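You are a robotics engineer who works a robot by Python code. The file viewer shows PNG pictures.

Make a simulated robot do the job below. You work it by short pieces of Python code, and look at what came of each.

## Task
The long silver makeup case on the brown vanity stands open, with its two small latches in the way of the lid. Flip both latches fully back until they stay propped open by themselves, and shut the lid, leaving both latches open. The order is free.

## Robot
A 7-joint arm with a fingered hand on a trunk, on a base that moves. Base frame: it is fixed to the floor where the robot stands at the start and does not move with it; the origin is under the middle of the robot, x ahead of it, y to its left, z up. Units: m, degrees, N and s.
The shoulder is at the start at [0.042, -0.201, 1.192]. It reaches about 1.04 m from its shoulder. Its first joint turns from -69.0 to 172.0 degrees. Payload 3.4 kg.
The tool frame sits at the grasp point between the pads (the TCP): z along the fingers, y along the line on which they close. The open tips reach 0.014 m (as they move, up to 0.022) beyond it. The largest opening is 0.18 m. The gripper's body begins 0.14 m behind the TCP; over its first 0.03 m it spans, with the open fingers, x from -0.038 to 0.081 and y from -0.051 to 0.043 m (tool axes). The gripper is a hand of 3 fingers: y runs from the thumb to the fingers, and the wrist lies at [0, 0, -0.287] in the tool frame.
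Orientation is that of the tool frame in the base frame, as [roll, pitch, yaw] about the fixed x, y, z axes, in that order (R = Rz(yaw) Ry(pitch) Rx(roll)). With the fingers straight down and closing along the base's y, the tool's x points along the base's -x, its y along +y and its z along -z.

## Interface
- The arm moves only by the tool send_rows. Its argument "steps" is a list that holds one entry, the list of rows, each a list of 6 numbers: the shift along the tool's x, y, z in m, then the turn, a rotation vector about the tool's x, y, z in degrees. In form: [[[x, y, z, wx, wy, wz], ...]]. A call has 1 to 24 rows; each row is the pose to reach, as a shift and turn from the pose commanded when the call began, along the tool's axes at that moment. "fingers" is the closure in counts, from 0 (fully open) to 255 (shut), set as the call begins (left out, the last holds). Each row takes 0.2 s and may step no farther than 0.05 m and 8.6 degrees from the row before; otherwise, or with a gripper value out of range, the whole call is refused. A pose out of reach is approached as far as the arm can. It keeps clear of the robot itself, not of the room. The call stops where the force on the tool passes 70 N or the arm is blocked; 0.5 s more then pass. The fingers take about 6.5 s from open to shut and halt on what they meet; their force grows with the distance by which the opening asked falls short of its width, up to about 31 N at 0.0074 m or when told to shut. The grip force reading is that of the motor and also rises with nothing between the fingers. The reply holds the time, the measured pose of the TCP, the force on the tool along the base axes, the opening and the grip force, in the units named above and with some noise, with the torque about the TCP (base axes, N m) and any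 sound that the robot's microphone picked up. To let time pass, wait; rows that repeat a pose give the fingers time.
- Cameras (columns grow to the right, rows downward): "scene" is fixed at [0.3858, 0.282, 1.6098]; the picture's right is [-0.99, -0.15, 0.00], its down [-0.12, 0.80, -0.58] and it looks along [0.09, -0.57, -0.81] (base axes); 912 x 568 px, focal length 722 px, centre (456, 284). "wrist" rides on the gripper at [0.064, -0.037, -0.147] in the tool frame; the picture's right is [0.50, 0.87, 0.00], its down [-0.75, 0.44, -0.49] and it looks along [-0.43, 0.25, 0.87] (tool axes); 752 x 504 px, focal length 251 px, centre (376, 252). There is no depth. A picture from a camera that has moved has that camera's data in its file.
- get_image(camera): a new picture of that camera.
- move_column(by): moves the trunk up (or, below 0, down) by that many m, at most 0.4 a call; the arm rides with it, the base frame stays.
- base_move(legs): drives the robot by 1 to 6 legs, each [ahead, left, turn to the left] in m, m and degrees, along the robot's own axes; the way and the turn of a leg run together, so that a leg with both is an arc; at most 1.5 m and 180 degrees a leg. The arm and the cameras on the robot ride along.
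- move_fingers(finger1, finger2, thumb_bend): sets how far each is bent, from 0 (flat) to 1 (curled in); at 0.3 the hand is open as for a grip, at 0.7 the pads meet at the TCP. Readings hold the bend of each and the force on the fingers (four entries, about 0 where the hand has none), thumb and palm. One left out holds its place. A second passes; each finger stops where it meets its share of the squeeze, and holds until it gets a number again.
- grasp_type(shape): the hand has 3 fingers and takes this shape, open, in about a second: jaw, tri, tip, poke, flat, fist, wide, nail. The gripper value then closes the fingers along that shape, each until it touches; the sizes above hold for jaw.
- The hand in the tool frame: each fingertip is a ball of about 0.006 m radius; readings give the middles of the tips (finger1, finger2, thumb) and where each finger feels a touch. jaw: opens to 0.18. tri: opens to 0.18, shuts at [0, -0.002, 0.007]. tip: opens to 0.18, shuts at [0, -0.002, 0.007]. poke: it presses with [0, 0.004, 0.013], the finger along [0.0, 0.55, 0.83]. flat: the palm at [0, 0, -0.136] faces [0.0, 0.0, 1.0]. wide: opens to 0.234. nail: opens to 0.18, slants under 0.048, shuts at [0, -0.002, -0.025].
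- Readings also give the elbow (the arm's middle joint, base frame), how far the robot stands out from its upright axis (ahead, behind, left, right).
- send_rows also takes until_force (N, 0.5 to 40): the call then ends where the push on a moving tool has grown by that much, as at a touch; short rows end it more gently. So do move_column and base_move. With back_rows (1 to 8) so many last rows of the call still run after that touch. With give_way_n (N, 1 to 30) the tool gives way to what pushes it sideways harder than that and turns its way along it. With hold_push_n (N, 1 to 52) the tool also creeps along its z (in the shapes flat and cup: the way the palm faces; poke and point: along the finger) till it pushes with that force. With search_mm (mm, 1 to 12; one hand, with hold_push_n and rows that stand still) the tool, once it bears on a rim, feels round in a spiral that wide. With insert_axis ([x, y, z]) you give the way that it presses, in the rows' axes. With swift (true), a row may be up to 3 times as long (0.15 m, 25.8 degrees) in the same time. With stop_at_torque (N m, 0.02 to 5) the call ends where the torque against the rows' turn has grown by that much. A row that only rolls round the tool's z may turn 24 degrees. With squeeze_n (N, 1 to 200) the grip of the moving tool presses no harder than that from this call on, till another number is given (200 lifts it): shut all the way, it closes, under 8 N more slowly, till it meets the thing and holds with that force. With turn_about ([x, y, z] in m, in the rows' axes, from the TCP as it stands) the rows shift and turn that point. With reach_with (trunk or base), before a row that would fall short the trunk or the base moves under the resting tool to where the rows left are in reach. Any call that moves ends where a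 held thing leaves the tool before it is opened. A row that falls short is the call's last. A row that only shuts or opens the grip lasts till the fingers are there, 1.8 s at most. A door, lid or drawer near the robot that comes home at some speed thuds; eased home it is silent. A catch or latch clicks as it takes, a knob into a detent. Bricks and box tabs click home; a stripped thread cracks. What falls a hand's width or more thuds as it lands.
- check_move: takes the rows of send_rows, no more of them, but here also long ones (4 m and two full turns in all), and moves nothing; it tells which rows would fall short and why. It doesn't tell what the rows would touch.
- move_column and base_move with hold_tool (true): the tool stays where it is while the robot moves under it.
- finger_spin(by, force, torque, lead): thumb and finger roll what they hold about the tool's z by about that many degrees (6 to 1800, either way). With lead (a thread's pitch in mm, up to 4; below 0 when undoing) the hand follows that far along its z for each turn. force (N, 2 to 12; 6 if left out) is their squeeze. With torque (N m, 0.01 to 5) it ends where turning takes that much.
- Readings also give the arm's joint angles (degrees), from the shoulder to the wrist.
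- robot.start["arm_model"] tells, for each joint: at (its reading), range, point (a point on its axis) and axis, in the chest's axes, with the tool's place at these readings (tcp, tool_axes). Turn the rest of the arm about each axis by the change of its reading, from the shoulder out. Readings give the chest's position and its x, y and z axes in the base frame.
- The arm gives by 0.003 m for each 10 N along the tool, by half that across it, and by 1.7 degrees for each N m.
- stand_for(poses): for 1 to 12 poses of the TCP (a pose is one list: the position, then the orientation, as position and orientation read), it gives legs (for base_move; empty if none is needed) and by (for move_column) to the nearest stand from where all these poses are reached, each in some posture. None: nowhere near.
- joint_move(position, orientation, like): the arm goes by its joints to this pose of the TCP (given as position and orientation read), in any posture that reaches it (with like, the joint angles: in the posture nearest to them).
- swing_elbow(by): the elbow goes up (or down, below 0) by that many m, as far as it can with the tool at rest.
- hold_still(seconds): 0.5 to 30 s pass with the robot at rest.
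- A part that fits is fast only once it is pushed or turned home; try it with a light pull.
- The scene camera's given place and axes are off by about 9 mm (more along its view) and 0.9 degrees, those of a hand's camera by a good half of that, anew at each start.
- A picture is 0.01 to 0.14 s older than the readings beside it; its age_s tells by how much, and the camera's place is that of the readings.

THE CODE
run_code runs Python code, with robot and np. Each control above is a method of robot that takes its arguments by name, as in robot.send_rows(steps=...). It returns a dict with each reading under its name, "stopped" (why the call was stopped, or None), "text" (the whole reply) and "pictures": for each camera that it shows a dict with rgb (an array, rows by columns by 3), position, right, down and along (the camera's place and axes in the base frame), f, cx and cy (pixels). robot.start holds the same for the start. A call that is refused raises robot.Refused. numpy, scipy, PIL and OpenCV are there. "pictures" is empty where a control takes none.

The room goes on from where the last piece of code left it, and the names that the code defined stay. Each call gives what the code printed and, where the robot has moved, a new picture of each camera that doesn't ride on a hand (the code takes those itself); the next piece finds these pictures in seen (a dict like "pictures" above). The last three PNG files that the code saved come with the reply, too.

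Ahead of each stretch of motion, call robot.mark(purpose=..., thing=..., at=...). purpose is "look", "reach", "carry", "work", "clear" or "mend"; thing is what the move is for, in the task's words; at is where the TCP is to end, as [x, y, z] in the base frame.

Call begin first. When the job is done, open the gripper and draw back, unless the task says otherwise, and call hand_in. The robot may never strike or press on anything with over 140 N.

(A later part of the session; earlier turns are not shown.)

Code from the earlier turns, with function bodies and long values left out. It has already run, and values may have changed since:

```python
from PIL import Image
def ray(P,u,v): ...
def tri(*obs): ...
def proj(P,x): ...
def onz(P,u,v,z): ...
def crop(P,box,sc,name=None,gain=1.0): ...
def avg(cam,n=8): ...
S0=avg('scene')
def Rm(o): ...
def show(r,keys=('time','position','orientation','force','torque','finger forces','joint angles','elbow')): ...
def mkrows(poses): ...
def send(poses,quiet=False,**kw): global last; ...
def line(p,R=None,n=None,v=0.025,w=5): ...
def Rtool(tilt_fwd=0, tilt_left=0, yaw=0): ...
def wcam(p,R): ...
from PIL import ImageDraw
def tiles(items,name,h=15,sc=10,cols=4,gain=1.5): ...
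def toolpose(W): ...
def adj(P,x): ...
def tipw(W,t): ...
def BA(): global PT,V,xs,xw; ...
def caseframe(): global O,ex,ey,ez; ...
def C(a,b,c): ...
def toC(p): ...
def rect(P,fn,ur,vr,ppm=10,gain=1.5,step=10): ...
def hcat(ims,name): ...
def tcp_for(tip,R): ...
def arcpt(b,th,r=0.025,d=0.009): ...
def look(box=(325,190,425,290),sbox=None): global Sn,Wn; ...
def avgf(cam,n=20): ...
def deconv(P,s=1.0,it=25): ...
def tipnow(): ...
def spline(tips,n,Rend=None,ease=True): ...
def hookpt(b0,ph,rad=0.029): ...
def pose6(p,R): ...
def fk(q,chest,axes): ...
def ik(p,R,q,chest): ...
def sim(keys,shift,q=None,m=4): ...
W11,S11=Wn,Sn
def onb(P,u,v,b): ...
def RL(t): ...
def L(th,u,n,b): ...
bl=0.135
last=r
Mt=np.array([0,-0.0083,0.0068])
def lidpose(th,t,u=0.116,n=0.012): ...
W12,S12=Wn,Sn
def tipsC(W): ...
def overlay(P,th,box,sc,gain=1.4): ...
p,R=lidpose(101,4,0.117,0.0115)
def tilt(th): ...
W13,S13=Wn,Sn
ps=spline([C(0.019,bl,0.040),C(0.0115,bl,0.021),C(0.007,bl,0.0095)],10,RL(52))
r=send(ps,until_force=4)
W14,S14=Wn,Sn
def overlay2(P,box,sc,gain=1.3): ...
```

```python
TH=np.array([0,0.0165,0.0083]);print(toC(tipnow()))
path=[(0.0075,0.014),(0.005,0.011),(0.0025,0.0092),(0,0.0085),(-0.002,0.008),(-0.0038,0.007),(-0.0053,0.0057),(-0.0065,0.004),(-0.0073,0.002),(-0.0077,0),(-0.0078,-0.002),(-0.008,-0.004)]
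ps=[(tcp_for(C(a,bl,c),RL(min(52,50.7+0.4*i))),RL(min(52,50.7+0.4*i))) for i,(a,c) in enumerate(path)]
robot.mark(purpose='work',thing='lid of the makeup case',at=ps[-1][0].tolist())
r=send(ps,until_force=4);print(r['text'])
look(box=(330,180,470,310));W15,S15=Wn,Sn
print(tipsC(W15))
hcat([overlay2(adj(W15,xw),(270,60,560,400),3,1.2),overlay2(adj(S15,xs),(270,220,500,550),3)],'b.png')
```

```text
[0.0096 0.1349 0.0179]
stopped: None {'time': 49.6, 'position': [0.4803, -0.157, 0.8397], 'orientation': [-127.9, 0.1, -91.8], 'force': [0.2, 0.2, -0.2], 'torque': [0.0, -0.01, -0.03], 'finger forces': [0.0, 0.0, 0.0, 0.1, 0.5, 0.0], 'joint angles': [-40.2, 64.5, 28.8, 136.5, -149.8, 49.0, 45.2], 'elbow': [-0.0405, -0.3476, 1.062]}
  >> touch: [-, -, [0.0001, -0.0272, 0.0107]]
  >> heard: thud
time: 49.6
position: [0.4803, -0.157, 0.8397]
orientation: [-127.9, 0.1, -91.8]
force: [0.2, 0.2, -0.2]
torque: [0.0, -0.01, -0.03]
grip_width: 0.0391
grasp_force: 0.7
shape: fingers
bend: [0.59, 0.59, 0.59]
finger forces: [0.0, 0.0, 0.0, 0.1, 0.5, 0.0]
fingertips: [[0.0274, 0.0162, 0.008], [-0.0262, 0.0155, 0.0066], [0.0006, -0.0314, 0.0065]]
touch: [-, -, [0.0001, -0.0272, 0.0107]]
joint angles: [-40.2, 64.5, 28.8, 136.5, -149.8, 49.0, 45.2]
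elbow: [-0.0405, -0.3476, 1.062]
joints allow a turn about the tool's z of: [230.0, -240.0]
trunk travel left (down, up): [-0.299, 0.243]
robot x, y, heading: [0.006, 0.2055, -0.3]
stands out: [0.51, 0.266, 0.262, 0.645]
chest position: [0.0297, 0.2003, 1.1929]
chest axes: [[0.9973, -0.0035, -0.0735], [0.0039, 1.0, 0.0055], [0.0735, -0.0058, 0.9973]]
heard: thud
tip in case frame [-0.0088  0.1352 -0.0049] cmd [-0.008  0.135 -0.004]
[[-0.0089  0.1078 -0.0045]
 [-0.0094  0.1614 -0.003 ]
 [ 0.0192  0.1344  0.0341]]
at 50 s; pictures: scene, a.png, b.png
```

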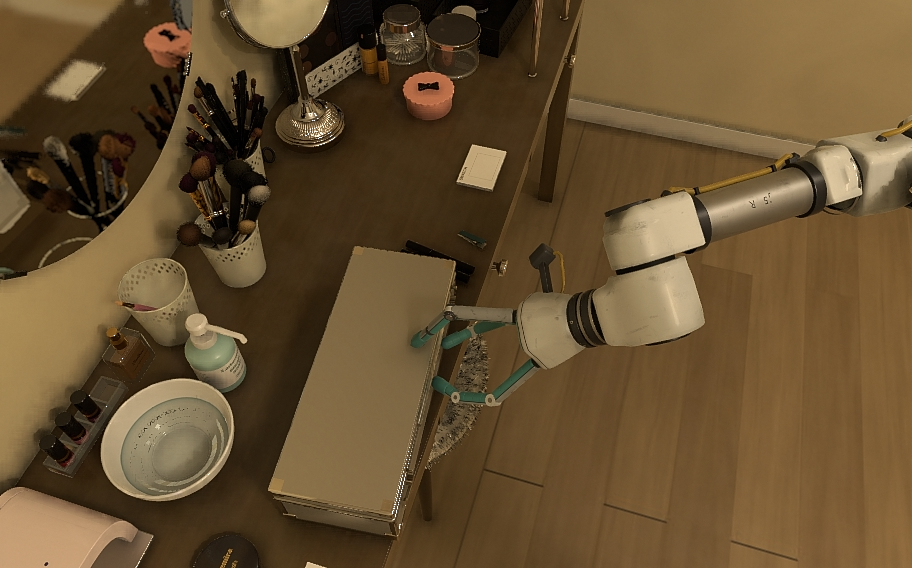

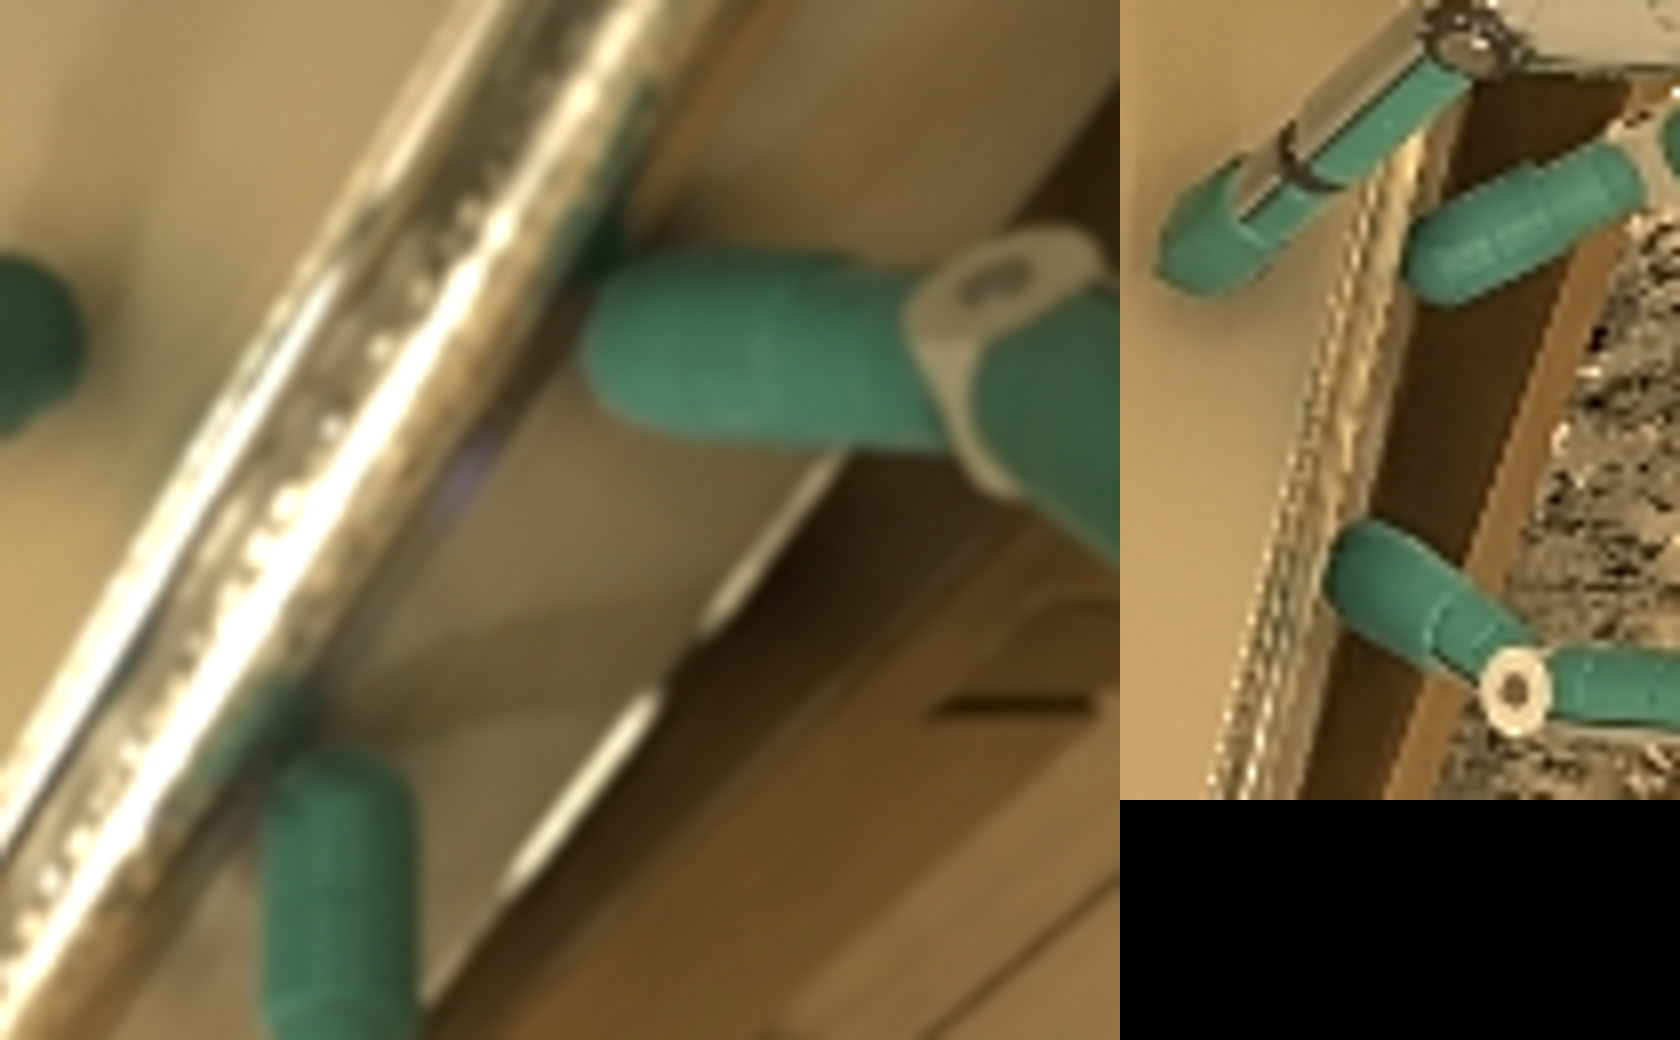

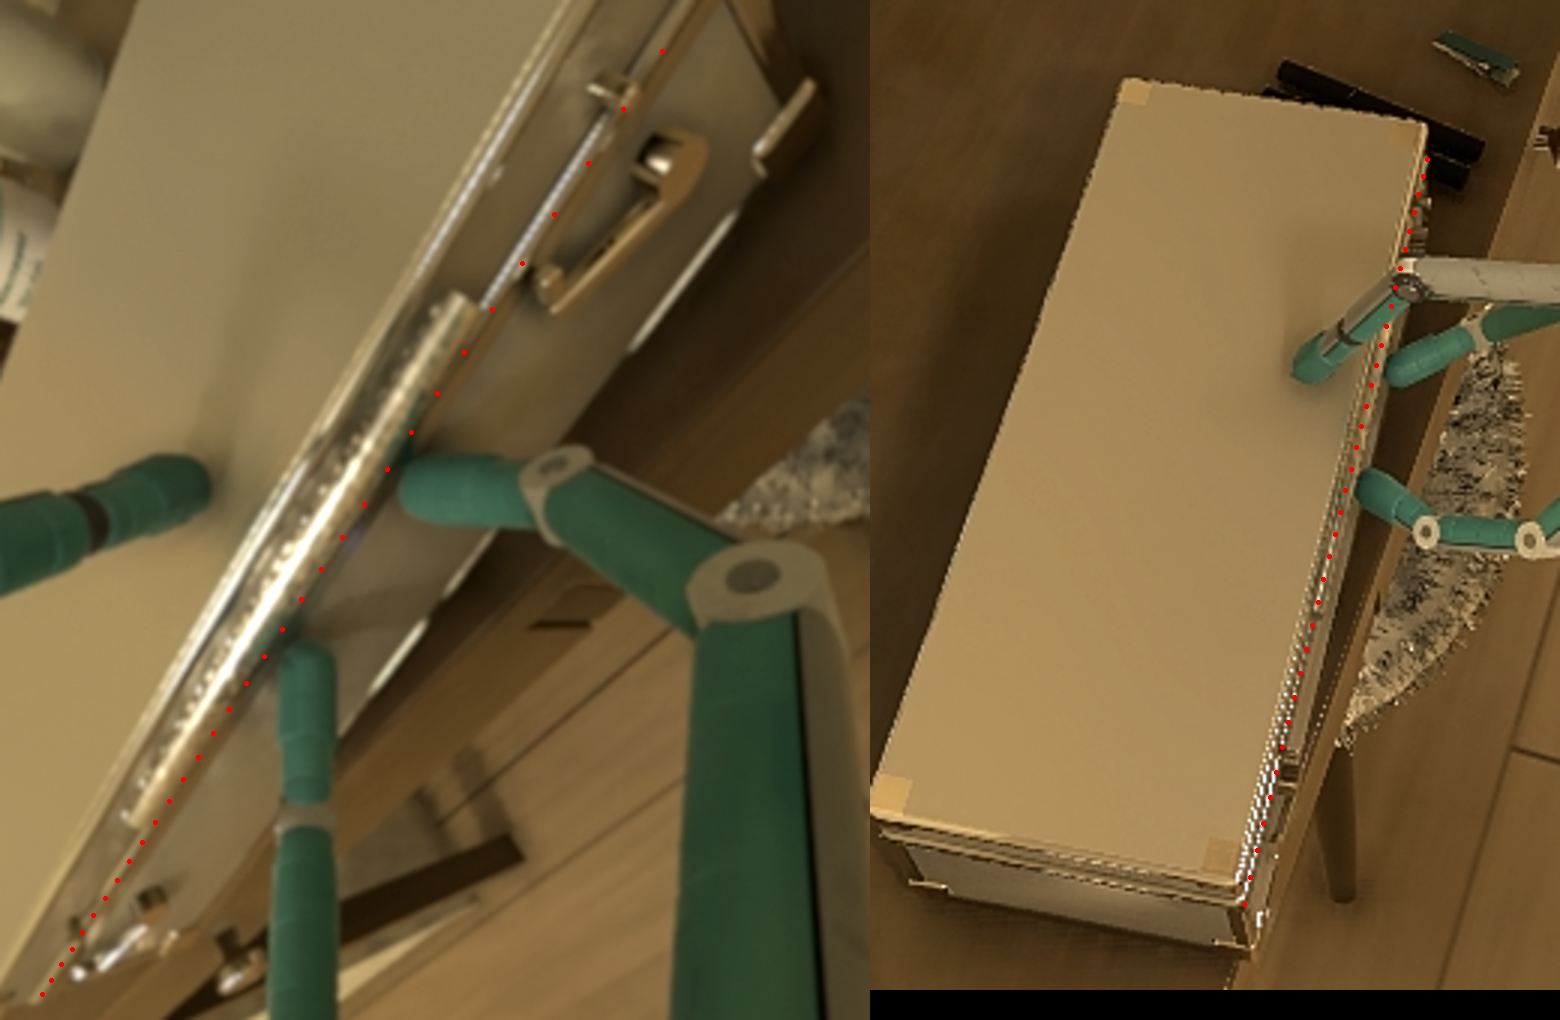

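```python
A=adj(deconv(avgf('wrist',12),it=12),xw)
a=rect(A,lambda u,v:C(0.001,u,v),(110,-10),(40,-70),8);a.save('a.png')
Sx=adj(avgf('scene',10),xs)
c=Image.new('RGB',(1280,1500));c.paste(rect(Sx,lambda u,v:C(u,0.342,v),(150,-10),(40,-50),8),(0,0));c.paste(rect(V['S'],lambda u,v:C(u,0.342,v),(150,-10),(40,-50),8),(0,750));c.save('b.png')
crop(A,(420,20,560,180),8,'c.png',1.4)
```

```text
at 50 s; pictures: a.png, b.png, c.png
```

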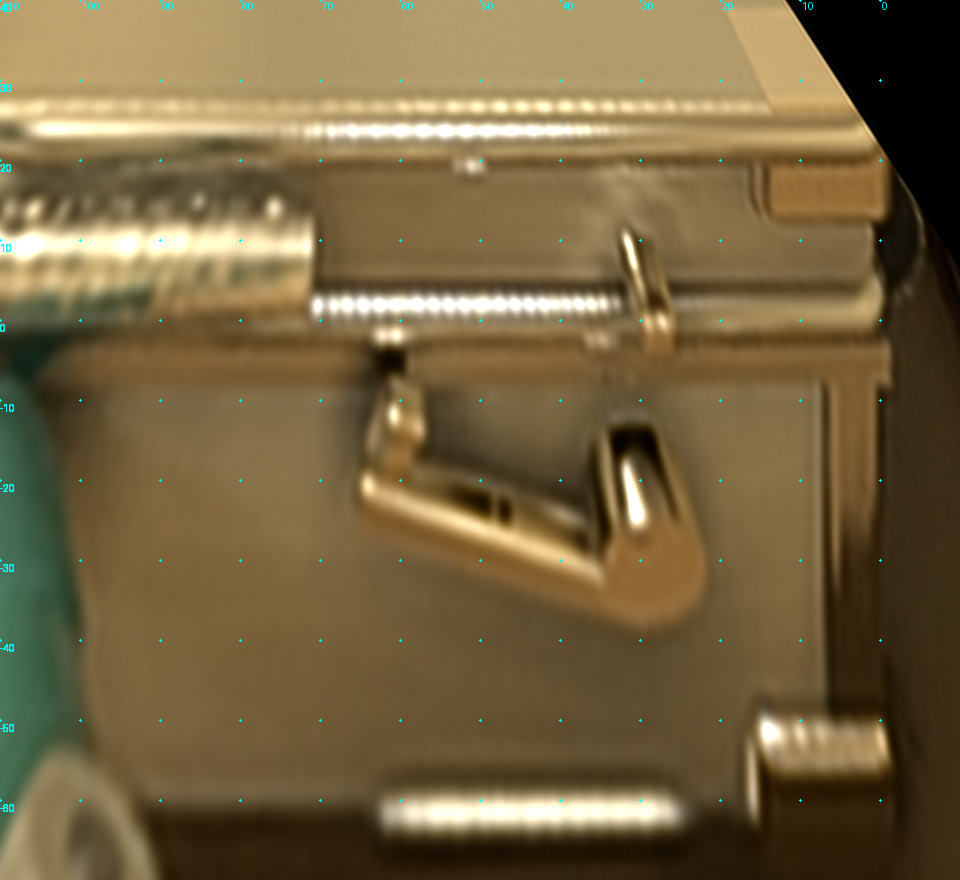

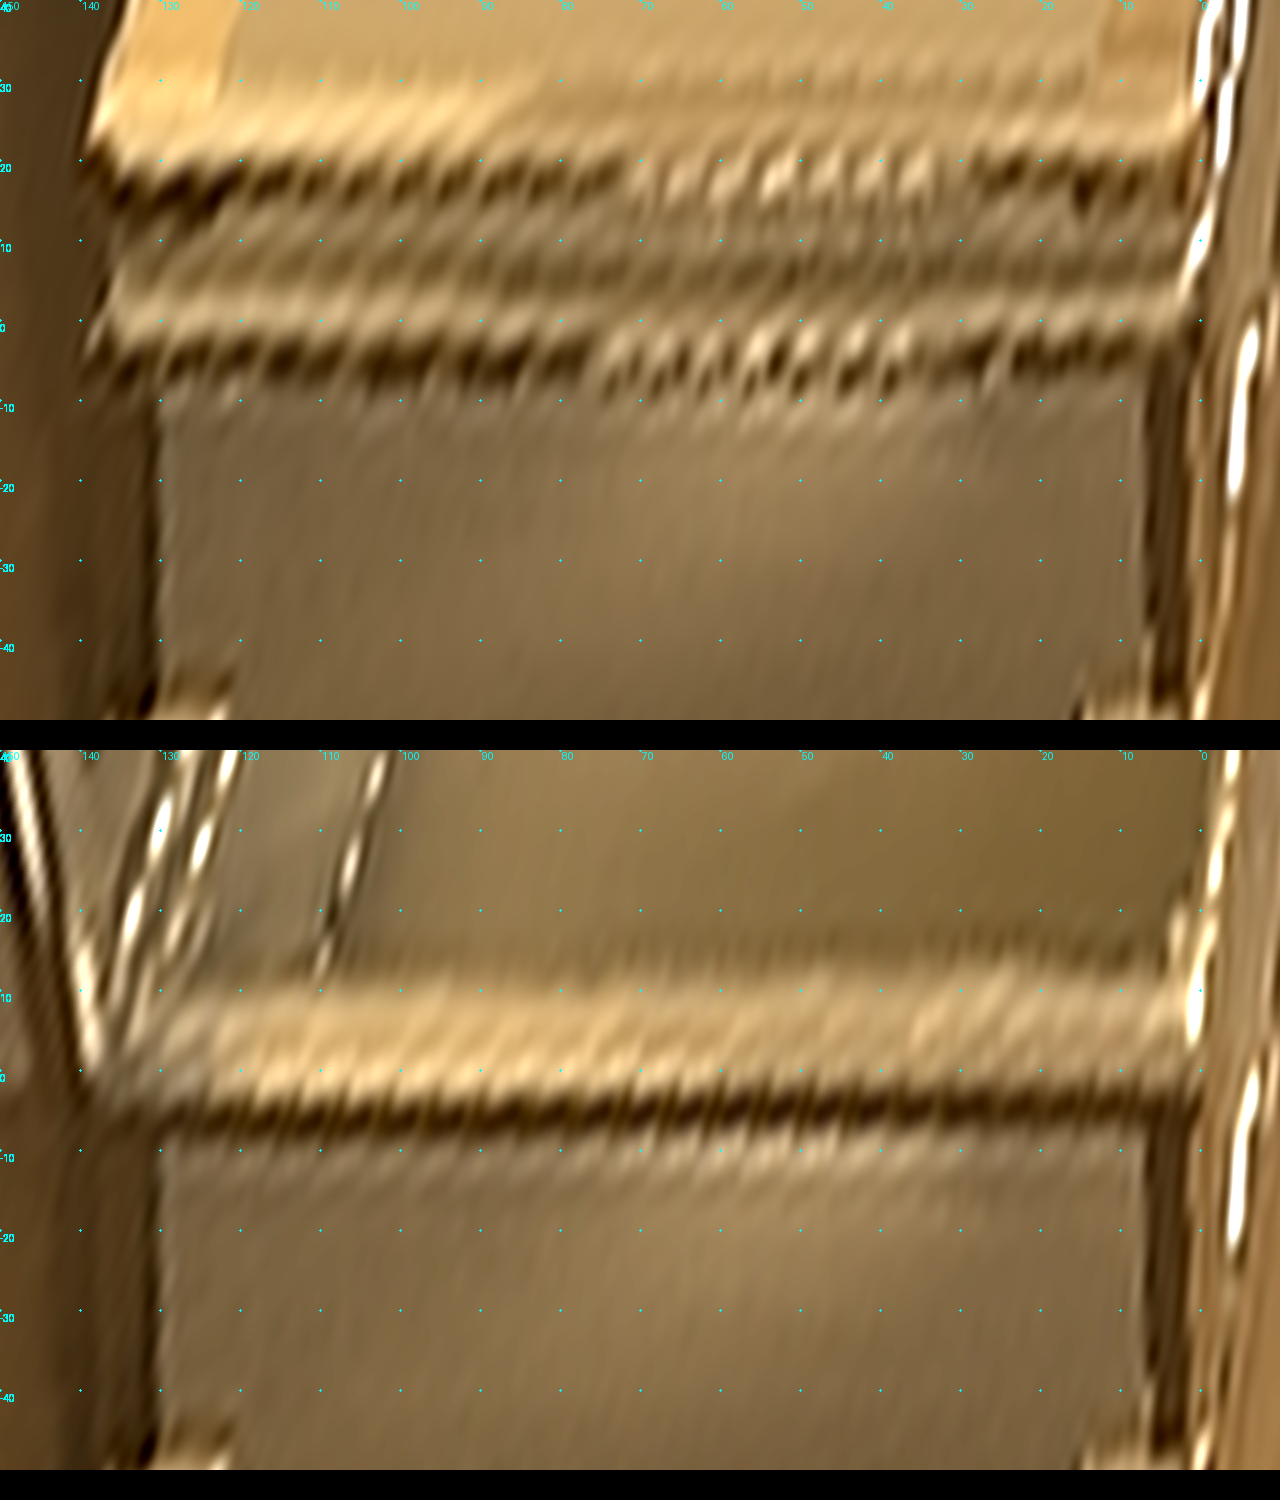

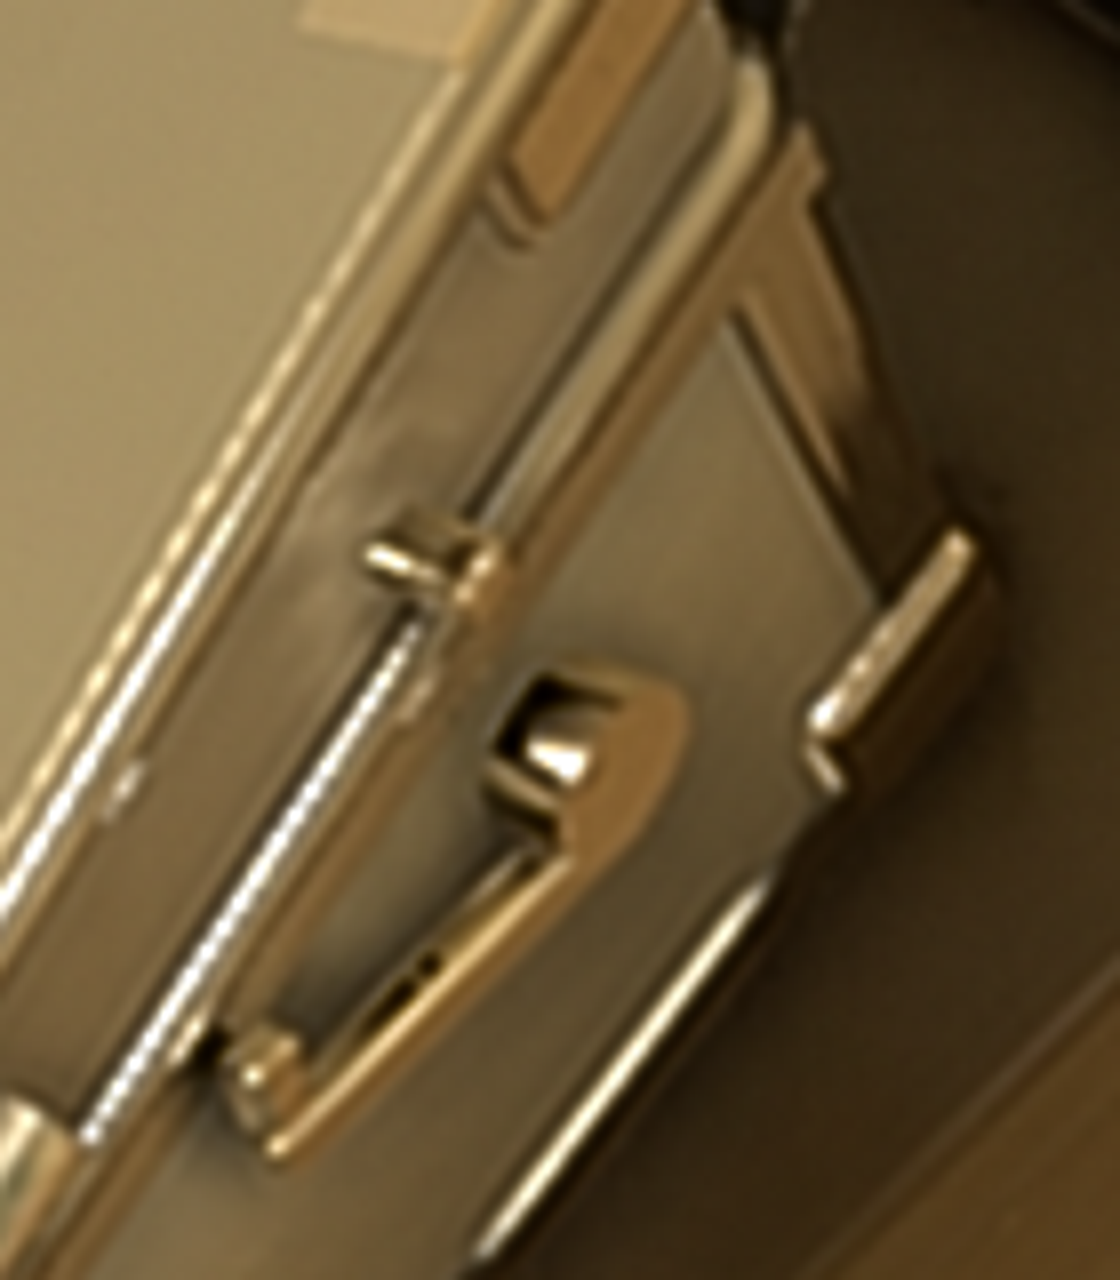

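```python
end=(tcp_for(C(-0.085,bl-0.02,0.125),RL(30)),RL(30))
mid=(tcp_for(C(-0.042,bl,0.026),RL(48)),RL(48))
t=robot.check_move(steps=[mkrows([mid,end])])['text'];print(t)
robot.mark(purpose='clear',thing='lid of the makeup case',at=end[0].tolist())
r=send(line(*mid,n=4))
W16=avgf('wrist',10)
r=send(line(*end,n=9),fingers=0);print(r['text'])
W17=avgf('wrist',10);S17=avg('scene',6)
ims=[]
for W in(W16,W17):
    A=adj(deconv(W,it=12),xw);ims.append(rect(A,lambda u,v:C(-0.007,u,v),(350,-10),(45,-60),4,step=50))
c=Image.new('RGB',(1440,840));c.paste(ims[0],(0,0));c.paste(ims[1],(0,420));c.save('a.png')
hcat([crop(S,(385,455,425,515),10,gain=1.6) for S in(S0,S11,S17)],'b.png')
```

```text
every row is in reach
fingertips at the last pose, as now bent (base frame): [[0.4, -0.201, 0.951], [0.401, -0.147, 0.951], [0.441, -0.175, 0.975]]
stopped: None {'time': 50.9, 'position': [0.4485, -0.1569, 0.8689], 'orientation': [-131.9, -0.2, -91.7], 'force': [-1.0, 0.9, 0.4], 'torque': [0.0, -0.03, -0.01], 'finger forces': [0.0, 0.1, 0.0, 0.1, 0.0, 0.0], 'joint angles': [-46.0, 61.8, 41.2, 140.9, -138.5, 55.7, 38.0], 'elbow': [-0.0652, -0.3421, 1.0696]}
stopped: None {'time': 53.2, 'position': [0.411, -0.1744, 0.9655], 'orientation': [-150.0, -0.2, -91.5], 'force': [0.4, 0.2, -0.4], 'torque': [-0.02, 0.02, -0.02], 'finger forces': [0.0, 0.0, 0.1, 0.2, 0.0, 0.0], 'joint angles': [-44.0, 72.6, 63.9, 136.0, -104.3, 82.8, 31.4], 'elbow': [-0.0066, -0.3711, 1.1234]}
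time: 53.2
position: [0.411, -0.1744, 0.9655]
orientation: [-150.0, -0.2, -91.5]
force: [0.4, 0.2, -0.4]
torque: [-0.02, 0.02, -0.02]
grip_width: 0.0
grasp_force: 0.0
shape: poke
bend: [0.75, 0.74, 0.7]
finger forces: [0.0, 0.0, 0.1, 0.2, 0.0, 0.0]
fingertips: [[0.0135, 0.0077, -0.0471], [-0.0135, 0.0076, -0.0458], [0.0004, 0.0004, 0.0068]]
joint angles: [-44.0, 72.6, 63.9, 136.0, -104.3, 82.8, 31.4]
elbow: [-0.0066, -0.3711, 1.1234]
joints allow a turn about the tool's z of: [140.0, -200.0]
trunk travel left (down, up): [-0.299, 0.243]
robot x, y, heading: [0.006, 0.2055, -0.3]
stands out: [0.427, 0.266, 0.262, 0.659]
chest position: [0.0301, 0.2001, 1.1926]
chest axes: [[0.9972, -0.0035, -0.0741], [0.0039, 1.0, 0.0057], [0.0741, -0.006, 0.9972]]
at 53 s; pictures: scene, a.png, b.png
```

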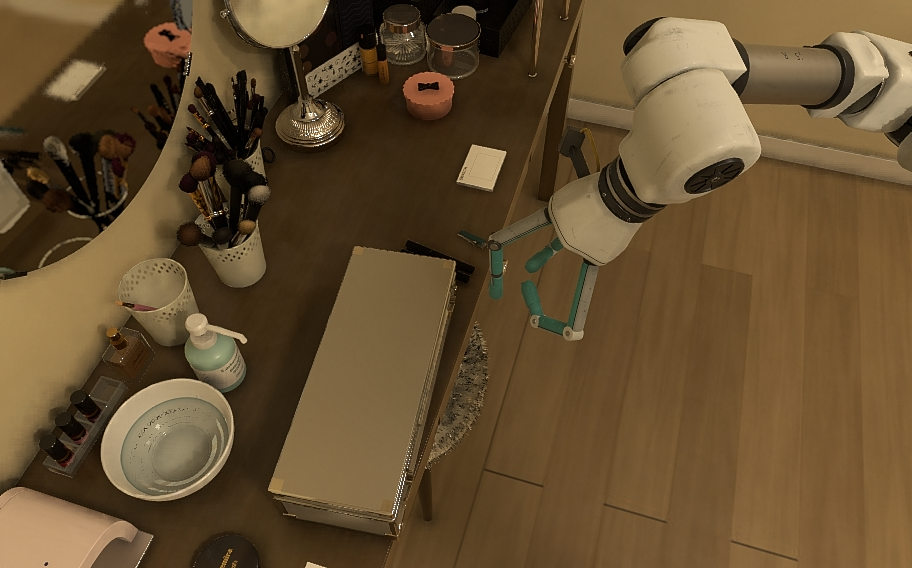

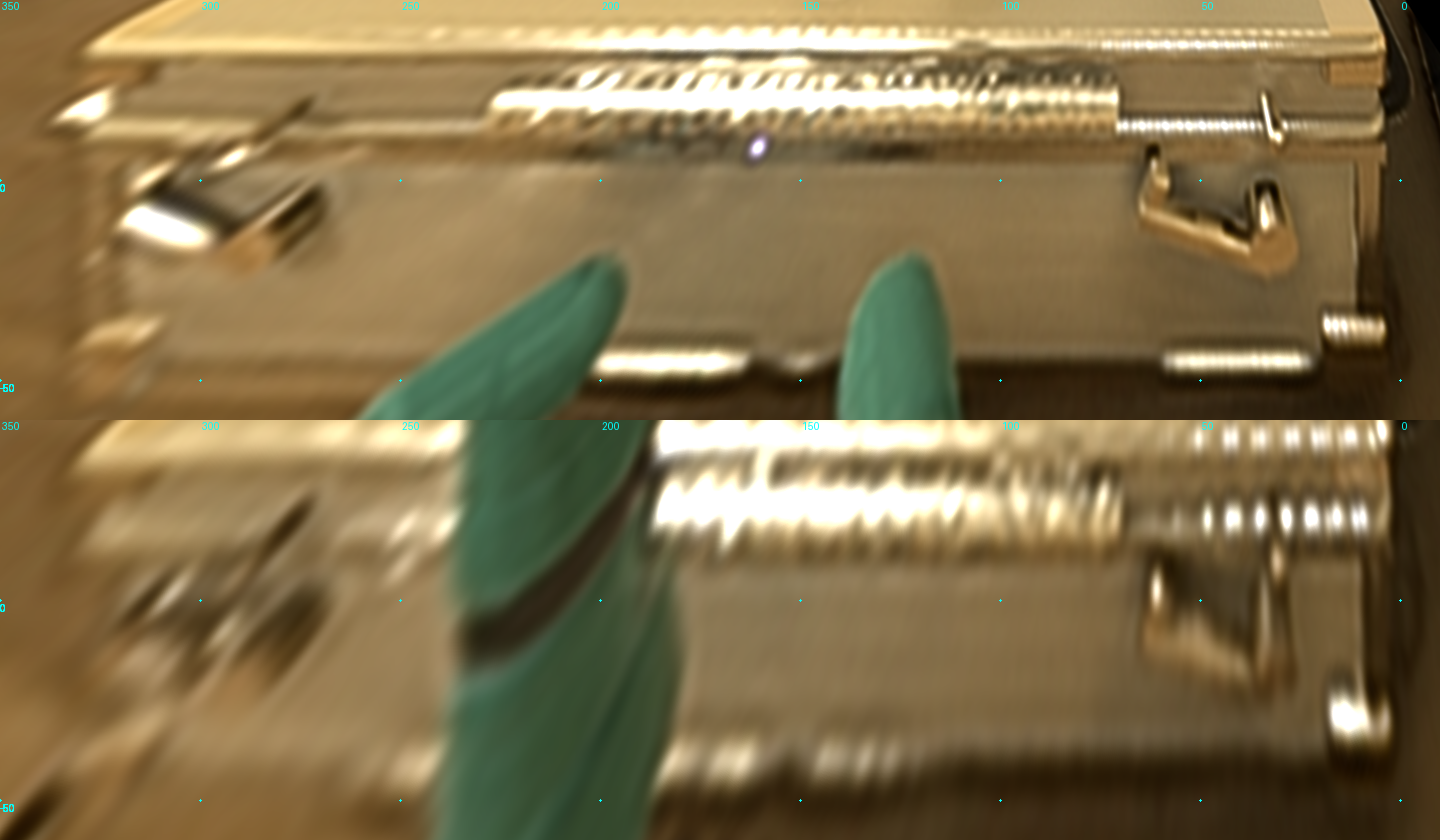

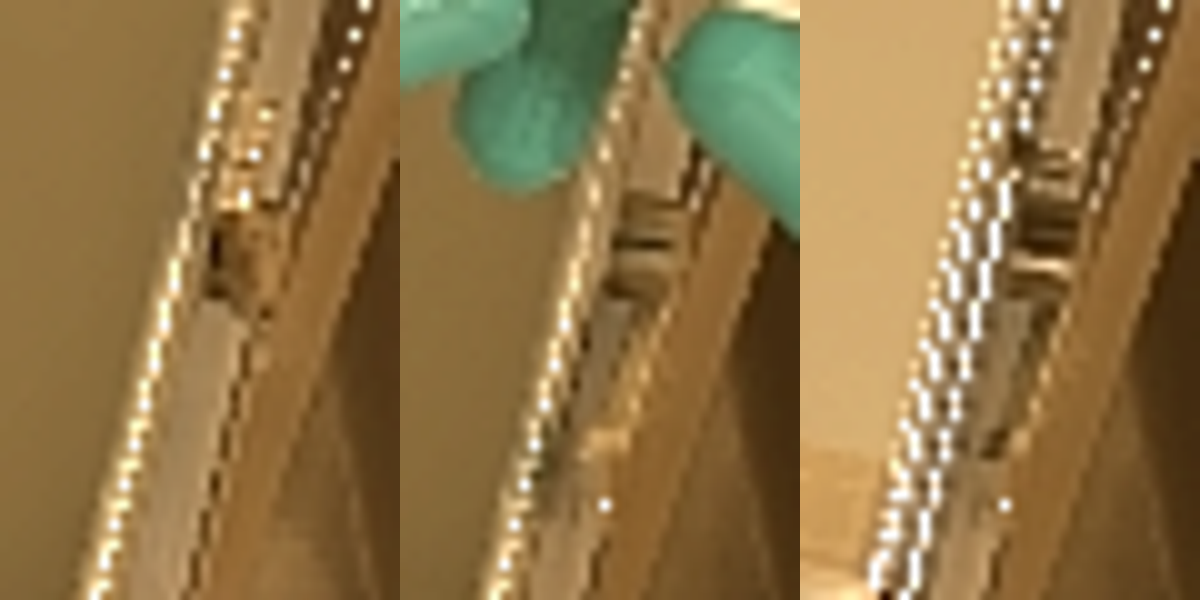

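```python
r=robot.grasp_type(shape='jaw');last=r;show(r,('time','position','grip_width','finger forces'))
S18=avg('scene',6)
d=np.abs(S18['rgb'].astype(float)-S0['rgb']).mean(2)
Image.fromarray(np.clip(d*4,0,255).astype(np.uint8)).save('b.png')
crop(deconv(avgf('wrist',8),it=8),(260,130,560,400),4,'a.png',1.3)
```

```text
stopped: None {'time': 54.1, 'position': [0.4109, -0.1744, 0.9654], 'grip_width': 0.1775, 'finger forces': [0.0, 0.0, 0.1, 0.0, 0.1, 0.0]}
at 54 s; pictures: scene, b.png, a.png
```

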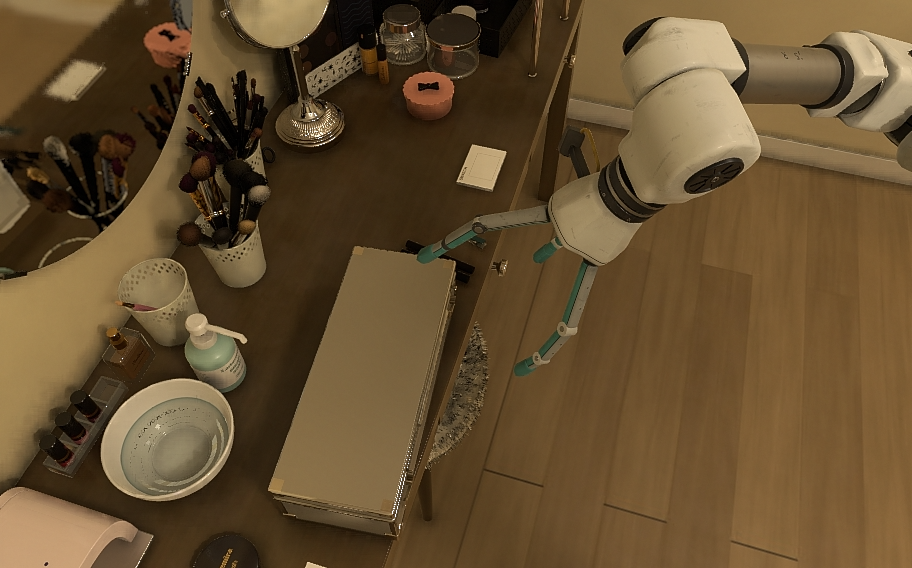

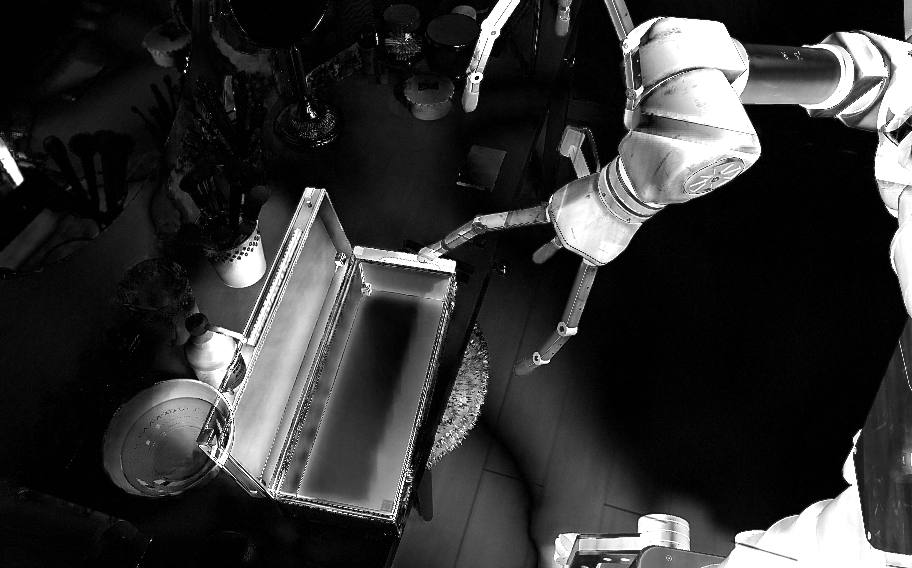

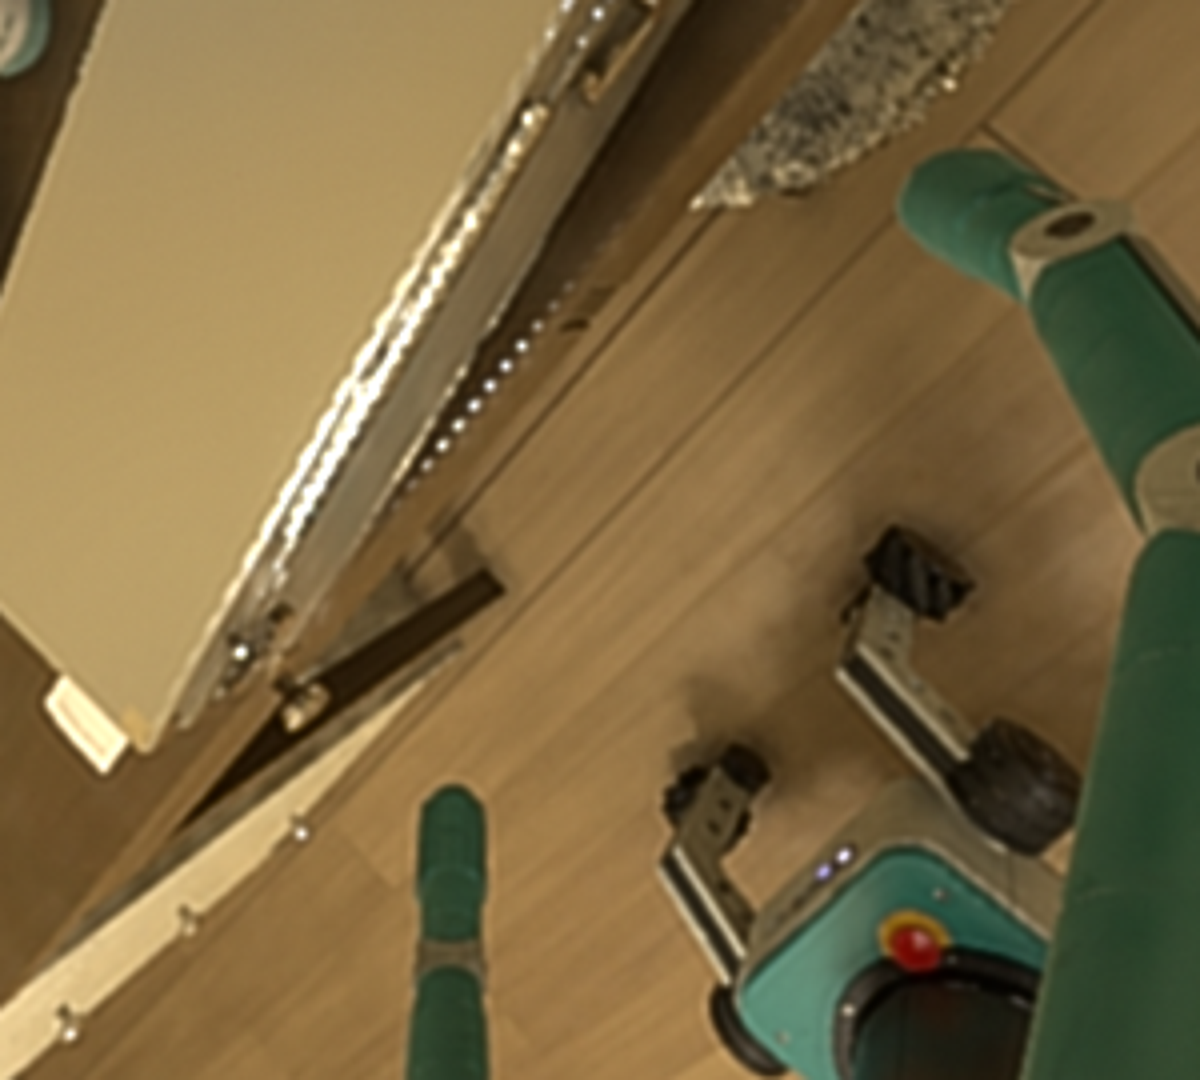

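Request:
hand_in()

```text
Handed in.
```

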